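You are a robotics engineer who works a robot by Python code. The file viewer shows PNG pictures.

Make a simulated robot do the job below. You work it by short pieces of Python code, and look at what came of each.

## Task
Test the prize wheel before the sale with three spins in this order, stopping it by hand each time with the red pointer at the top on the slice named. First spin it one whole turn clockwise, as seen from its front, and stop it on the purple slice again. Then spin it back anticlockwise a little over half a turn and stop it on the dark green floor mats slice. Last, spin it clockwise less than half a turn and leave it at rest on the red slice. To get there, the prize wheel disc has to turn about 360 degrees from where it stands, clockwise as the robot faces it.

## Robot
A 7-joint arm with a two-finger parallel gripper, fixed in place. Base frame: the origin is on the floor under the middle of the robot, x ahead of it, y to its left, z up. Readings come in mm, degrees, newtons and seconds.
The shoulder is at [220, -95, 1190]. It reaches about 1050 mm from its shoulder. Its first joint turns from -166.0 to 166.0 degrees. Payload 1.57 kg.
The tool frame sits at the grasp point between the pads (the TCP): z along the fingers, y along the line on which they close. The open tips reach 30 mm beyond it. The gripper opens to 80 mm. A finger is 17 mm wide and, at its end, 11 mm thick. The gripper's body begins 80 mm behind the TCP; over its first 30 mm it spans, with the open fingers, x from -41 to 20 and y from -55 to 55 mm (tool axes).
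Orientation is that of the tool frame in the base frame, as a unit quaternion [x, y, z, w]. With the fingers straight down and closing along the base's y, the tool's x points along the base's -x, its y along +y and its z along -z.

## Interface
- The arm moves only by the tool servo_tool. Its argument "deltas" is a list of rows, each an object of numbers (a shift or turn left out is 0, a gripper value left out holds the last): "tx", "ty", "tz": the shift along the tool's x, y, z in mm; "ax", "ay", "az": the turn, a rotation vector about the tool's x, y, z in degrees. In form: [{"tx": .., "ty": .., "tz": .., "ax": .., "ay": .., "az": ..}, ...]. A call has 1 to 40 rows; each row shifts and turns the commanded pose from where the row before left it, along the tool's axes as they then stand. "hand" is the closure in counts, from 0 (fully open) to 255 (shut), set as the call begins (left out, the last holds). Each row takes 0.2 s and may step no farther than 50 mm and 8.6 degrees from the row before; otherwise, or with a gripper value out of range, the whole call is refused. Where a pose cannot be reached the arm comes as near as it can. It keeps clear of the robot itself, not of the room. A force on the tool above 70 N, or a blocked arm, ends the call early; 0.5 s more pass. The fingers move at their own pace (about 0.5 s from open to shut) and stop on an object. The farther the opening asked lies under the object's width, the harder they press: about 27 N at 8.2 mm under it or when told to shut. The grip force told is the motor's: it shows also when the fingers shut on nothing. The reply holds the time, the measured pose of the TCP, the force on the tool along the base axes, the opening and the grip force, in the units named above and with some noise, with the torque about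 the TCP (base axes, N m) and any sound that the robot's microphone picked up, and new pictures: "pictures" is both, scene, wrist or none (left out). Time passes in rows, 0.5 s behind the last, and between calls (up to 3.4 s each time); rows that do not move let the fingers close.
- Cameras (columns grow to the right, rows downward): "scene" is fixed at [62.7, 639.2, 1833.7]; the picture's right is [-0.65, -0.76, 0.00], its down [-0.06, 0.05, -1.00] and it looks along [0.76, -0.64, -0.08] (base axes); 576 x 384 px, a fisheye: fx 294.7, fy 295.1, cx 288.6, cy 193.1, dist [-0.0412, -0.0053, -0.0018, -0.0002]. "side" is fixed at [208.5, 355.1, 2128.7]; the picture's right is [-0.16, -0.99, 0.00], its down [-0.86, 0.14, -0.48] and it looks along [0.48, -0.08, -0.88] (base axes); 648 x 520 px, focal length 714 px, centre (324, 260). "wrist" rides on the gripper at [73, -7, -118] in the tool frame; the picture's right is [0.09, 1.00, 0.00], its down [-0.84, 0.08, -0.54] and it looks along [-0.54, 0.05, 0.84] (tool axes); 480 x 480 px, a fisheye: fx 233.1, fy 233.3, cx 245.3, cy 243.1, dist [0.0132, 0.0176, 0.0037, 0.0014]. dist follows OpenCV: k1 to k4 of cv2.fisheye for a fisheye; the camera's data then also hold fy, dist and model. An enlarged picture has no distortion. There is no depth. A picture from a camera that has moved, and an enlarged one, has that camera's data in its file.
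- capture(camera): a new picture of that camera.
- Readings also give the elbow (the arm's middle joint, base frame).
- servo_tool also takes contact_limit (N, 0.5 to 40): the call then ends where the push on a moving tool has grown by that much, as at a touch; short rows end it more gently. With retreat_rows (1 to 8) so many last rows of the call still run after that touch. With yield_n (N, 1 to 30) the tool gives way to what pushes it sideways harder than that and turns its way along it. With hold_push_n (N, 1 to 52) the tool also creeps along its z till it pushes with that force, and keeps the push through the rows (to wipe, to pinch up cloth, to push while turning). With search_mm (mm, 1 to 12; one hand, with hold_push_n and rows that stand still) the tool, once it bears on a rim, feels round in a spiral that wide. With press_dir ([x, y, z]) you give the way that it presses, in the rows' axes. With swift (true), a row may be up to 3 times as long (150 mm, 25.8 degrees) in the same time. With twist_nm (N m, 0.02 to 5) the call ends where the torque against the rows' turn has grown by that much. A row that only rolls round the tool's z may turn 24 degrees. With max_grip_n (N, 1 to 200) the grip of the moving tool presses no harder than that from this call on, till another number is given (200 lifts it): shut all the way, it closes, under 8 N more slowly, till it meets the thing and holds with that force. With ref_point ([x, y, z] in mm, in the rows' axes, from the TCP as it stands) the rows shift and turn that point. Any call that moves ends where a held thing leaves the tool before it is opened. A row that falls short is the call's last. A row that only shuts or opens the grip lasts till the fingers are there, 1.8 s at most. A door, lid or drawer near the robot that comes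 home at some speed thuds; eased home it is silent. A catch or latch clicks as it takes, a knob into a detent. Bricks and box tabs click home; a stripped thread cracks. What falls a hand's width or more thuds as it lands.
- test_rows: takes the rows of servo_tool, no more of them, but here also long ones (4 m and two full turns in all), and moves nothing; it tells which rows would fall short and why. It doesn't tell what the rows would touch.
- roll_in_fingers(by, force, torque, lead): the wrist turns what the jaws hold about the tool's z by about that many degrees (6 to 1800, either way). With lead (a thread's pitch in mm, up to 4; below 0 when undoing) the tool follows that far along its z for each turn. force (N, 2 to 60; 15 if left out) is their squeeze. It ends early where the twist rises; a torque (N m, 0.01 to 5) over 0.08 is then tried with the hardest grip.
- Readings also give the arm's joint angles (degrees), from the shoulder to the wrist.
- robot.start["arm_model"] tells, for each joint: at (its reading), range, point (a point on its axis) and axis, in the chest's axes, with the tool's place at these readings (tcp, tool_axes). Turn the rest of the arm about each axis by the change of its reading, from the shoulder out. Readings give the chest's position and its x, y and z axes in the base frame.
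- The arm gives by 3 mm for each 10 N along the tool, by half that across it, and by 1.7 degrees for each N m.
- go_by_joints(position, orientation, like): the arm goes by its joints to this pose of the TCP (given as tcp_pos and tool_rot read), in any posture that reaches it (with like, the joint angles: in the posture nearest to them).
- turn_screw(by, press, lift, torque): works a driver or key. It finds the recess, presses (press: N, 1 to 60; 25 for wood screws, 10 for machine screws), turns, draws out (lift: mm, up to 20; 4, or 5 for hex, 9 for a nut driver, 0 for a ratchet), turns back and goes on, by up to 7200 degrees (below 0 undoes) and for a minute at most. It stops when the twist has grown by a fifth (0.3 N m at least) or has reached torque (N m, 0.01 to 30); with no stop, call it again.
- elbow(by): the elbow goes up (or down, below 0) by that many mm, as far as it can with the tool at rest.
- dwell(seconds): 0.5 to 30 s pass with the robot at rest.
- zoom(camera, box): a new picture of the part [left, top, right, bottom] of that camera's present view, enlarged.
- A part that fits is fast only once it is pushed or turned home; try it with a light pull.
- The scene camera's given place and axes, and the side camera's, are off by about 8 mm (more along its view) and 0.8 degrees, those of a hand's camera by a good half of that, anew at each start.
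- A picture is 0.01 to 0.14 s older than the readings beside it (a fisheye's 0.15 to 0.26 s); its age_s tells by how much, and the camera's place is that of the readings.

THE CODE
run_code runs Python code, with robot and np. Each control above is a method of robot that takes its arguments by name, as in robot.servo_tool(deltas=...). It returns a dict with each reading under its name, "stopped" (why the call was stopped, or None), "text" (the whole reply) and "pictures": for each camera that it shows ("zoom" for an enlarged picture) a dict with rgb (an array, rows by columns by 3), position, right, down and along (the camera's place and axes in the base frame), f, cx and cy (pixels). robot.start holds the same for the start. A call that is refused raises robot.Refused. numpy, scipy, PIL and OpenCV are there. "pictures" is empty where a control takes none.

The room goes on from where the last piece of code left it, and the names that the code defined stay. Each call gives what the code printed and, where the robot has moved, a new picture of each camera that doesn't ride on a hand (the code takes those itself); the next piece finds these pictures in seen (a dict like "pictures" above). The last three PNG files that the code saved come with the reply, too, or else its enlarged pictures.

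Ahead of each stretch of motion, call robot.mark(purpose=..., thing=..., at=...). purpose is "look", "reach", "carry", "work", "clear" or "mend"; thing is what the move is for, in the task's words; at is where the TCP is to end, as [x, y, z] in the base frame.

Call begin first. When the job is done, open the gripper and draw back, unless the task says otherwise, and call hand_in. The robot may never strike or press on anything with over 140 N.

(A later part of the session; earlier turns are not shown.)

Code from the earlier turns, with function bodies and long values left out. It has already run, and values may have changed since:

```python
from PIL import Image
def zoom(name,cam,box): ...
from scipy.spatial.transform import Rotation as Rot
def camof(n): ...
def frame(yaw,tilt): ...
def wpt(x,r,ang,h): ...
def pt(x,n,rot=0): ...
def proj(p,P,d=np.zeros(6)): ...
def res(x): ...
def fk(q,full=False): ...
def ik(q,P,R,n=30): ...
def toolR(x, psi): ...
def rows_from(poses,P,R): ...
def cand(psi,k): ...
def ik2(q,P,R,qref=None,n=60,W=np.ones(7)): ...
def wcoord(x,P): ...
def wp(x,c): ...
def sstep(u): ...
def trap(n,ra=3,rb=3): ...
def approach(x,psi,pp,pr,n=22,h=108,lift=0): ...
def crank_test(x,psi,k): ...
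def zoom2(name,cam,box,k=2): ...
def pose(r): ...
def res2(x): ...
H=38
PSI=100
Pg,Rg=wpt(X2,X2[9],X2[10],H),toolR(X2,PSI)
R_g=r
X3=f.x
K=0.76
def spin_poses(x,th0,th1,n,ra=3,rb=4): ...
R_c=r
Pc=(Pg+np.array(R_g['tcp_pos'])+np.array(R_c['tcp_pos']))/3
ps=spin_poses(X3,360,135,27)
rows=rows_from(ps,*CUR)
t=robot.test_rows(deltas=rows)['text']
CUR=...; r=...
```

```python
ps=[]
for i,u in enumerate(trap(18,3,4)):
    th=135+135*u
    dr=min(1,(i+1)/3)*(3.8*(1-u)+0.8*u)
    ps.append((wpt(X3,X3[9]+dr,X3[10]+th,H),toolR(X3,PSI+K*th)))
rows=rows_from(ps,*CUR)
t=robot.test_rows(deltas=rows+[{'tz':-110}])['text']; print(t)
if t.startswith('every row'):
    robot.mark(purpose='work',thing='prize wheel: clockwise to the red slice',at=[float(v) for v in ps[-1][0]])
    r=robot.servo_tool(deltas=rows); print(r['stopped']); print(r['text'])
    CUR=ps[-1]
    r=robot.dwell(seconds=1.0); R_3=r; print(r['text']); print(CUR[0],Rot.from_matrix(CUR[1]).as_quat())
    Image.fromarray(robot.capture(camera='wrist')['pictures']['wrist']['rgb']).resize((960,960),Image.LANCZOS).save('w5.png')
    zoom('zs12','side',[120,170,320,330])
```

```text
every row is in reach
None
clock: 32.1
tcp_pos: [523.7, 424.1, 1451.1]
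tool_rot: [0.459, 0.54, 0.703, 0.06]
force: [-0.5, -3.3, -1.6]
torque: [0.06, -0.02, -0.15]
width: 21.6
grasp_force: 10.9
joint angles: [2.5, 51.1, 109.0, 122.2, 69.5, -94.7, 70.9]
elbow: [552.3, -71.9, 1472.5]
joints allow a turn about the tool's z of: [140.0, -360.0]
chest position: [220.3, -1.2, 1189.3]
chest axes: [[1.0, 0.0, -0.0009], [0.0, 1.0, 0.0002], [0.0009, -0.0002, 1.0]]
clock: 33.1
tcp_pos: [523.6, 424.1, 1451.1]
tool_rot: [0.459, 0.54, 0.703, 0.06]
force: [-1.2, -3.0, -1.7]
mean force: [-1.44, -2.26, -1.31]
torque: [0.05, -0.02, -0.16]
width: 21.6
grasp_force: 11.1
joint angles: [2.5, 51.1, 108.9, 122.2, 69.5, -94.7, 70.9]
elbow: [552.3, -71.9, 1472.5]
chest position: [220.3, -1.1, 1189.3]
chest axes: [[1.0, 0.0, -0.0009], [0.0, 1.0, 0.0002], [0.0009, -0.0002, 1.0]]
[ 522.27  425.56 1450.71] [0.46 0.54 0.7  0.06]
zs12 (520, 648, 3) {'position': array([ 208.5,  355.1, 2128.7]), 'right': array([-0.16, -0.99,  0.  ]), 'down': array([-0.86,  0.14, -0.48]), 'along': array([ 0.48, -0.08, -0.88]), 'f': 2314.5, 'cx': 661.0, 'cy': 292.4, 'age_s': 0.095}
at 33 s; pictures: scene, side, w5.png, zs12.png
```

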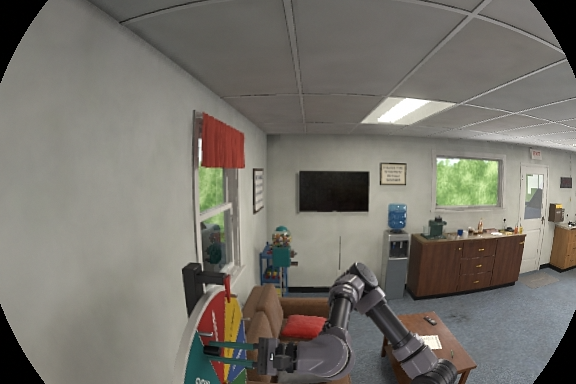

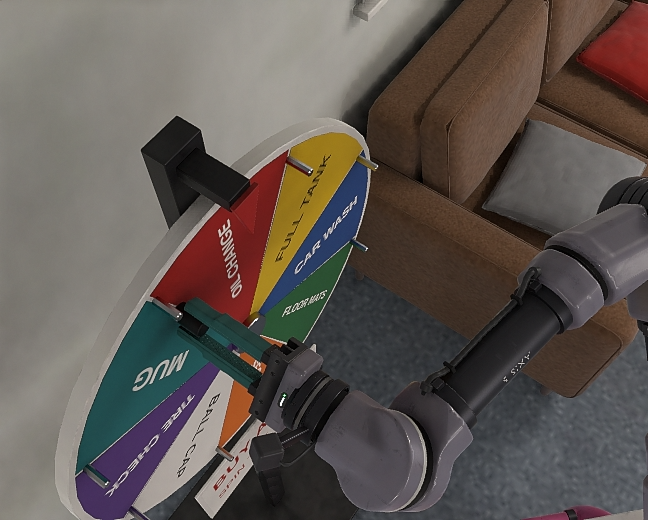

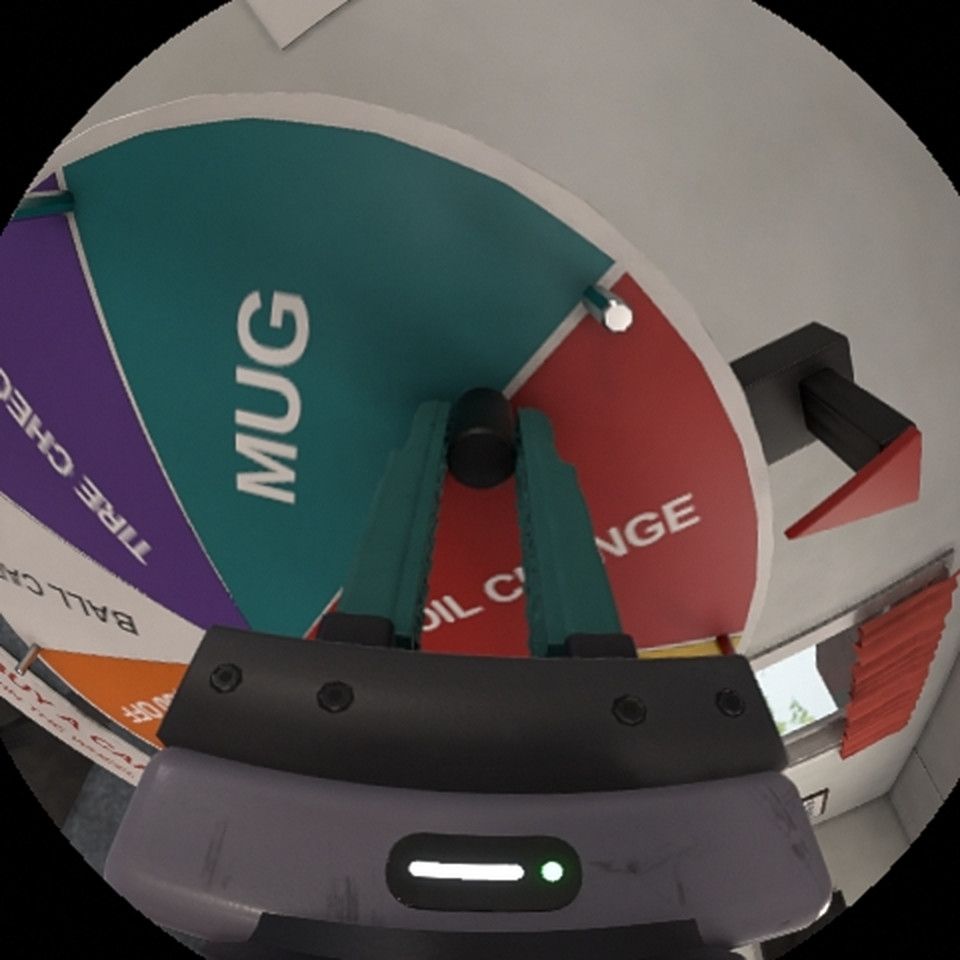

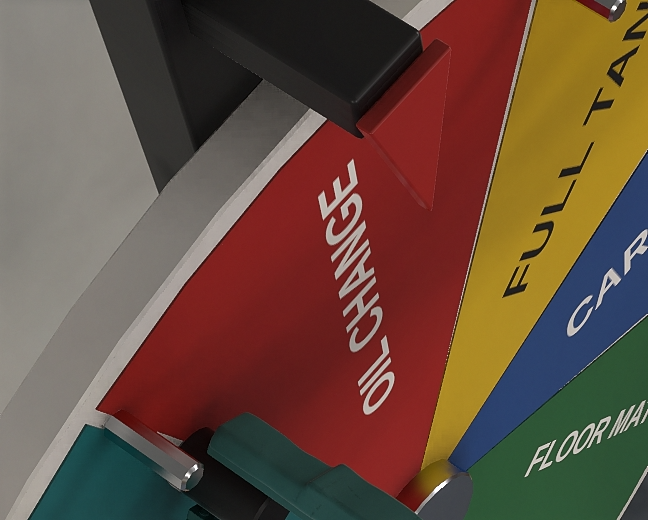

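```python
Pend=CUR[0]-130*CUR[1][:,2]
print(robot.test_rows(deltas=[{'tz':-130}])['text'])
robot.mark(purpose='clear',thing='prize wheel knob',at=[float(v) for v in Pend])
r=robot.servo_tool(deltas=[{}],hand=0); print(r['text'])
Image.fromarray(robot.capture(camera='wrist')['pictures']['wrist']['rgb']).resize((960,960),Image.LANCZOS).save('w6.png')
```

```text
every row is in reach
clock: 34.2
tcp_pos: [523.1, 425.8, 1451.7]
tool_rot: [0.456, 0.542, 0.704, 0.059]
force: [0.4, 0.0, -0.6]
mean force: [-0.72, -0.7, -0.14]
torque: [0.0, 0.03, -0.05]
width: 80.1
grasp_force: 0.1
joint angles: [2.6, 51.3, 108.9, 122.4, 69.0, -94.2, 70.6]
elbow: [553.0, -72.0, 1474.6]
joints allow a turn about the tool's z of: [140.0, -360.0]
chest position: [220.3, -0.8, 1189.3]
chest axes: [[1.0, 0.0, -0.0009], [0.0, 1.0, 0.0], [0.0009, 0.0, 1.0]]
at 34 s; pictures: scene, side, w6.png
```

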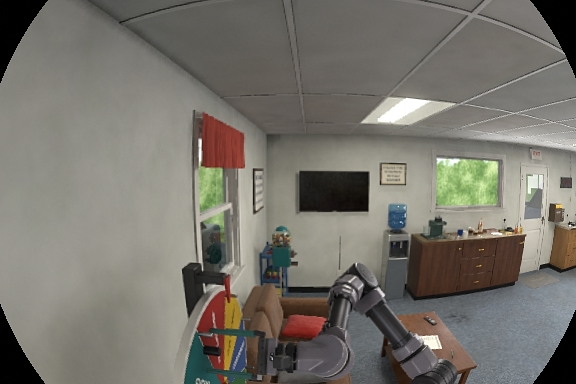

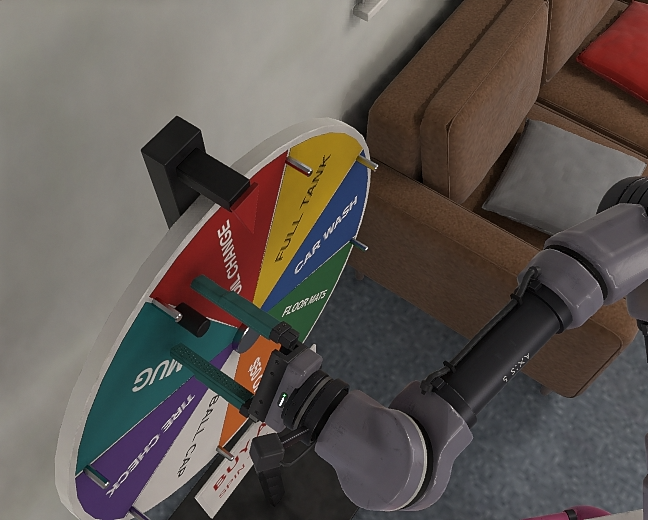

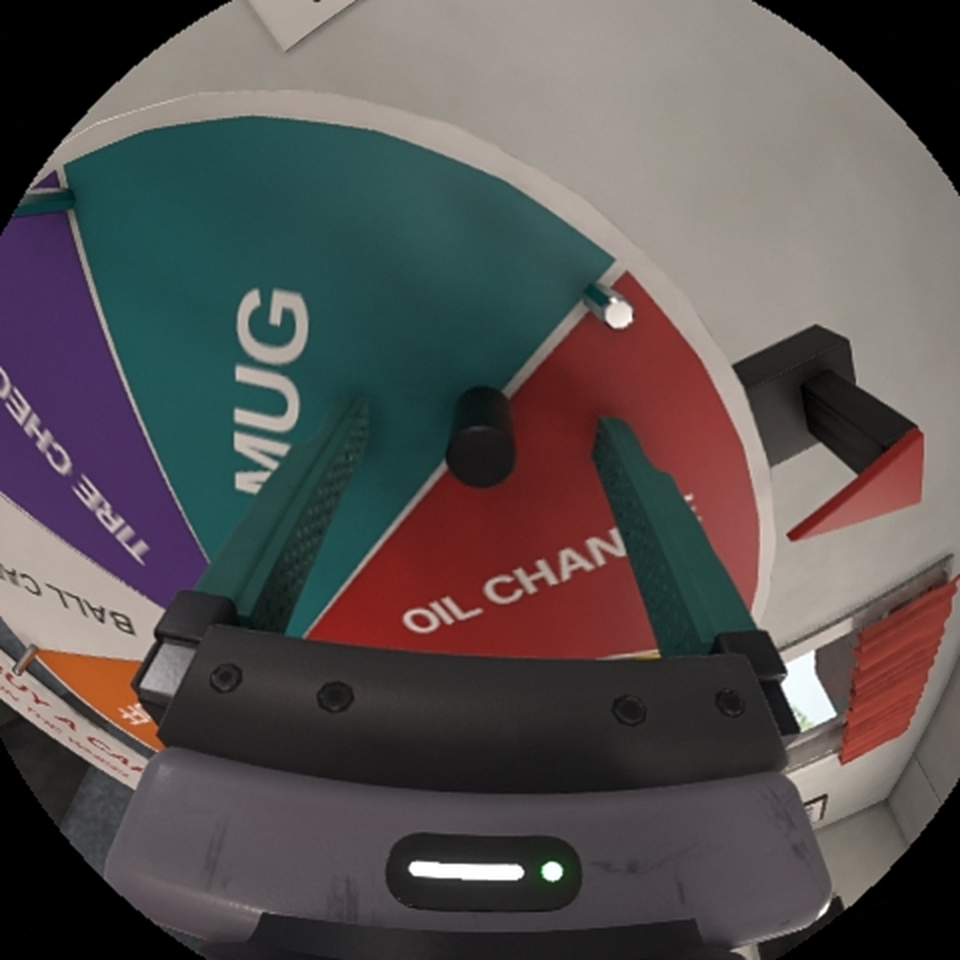

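```python
u=np.diff(np.r_[0,trap(7,2,2)])
robot.mark(purpose='clear',thing='prize wheel',at=[float(v) for v in Pend])
r=robot.servo_tool(deltas=[{'tz':float(-130*v)} for v in u]); print(r['text'])
pA=zoom('zs13','side',[120,170,320,330])
robot.dwell(seconds=1.5)
pB=zoom('zs14','side',[120,170,320,330])
print('diff',np.abs(pA['rgb'].astype(float)-pB['rgb']).mean())
for rot in [268,270,271,272]: print(rot,proj(pB,pt(X3,'t1',rot),X3[15:21]))
```

```text
clock: 36.1
tcp_pos: [431.5, 333.6, 1450.7]
tool_rot: [0.456, 0.542, 0.704, 0.059]
force: [-0.6, 0.1, 0.2]
torque: [-0.02, -0.02, 0.01]
width: 80.1
grasp_force: 0.1
joint angles: [13.3, 44.0, 124.8, 137.0, 85.7, -104.3, 82.9]
elbow: [505.0, -128.2, 1519.3]
joints allow a turn about the tool's z of: [90.0, -260.0]
chest position: [220.3, -1.2, 1189.3]
chest axes: [[1.0, 0.0, -0.0008], [0.0, 1.0, 0.0002], [0.0008, -0.0002, 1.0]]
zs13 (520, 648, 3) {'position': array([ 208.5,  355.1, 2128.7]), 'right': array([-0.16, -0.99,  0.  ]), 'down': array([-0.86,  0.14, -0.48]), 'along': array([ 0.48, -0.08, -0.88]), 'f': 2314.5, 'cx': 661.0, 'cy': 292.4, 'age_s': 0.105}
zs14 (520, 648, 3) {'position': array([ 208.5,  355.1, 2128.7]), 'right': array([-0.16, -0.99,  0.  ]), 'down': array([-0.86,  0.14, -0.48]), 'along': array([ 0.48, -0.08, -0.88]), 'f': 2314.5, 'cx': 661.0, 'cy': 292.4, 'age_s': 0.068}
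diff 0.8198104621715733
268 [164.37 520.62]
270 [182.08 492.7 ]
271 [191.11 478.78]
272 [200.26 464.91]
at 38 s; pictures: scene, side, zs13.png, zs14.png
```

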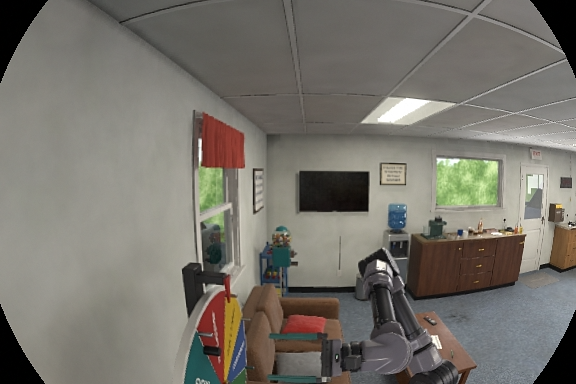

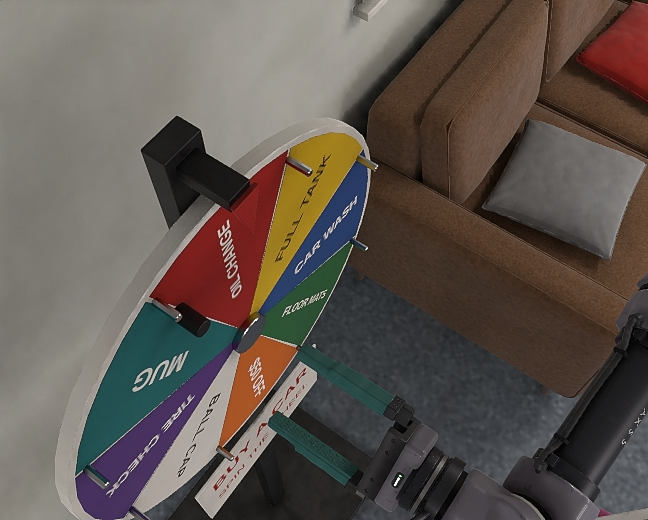

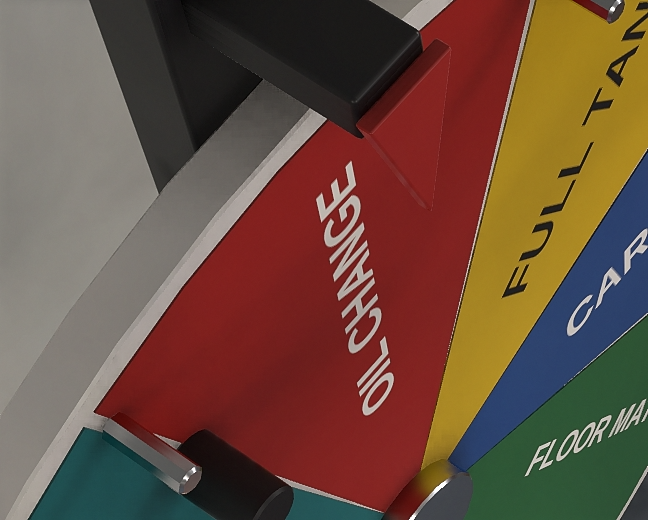

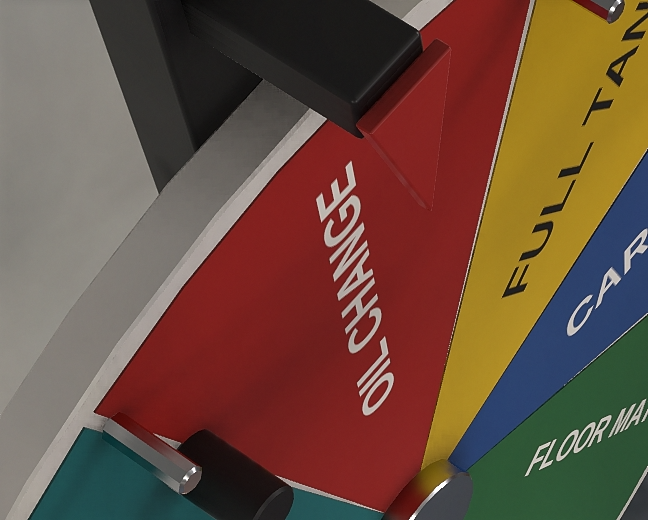

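Request:
hand_in()

```text
Handed in.
```

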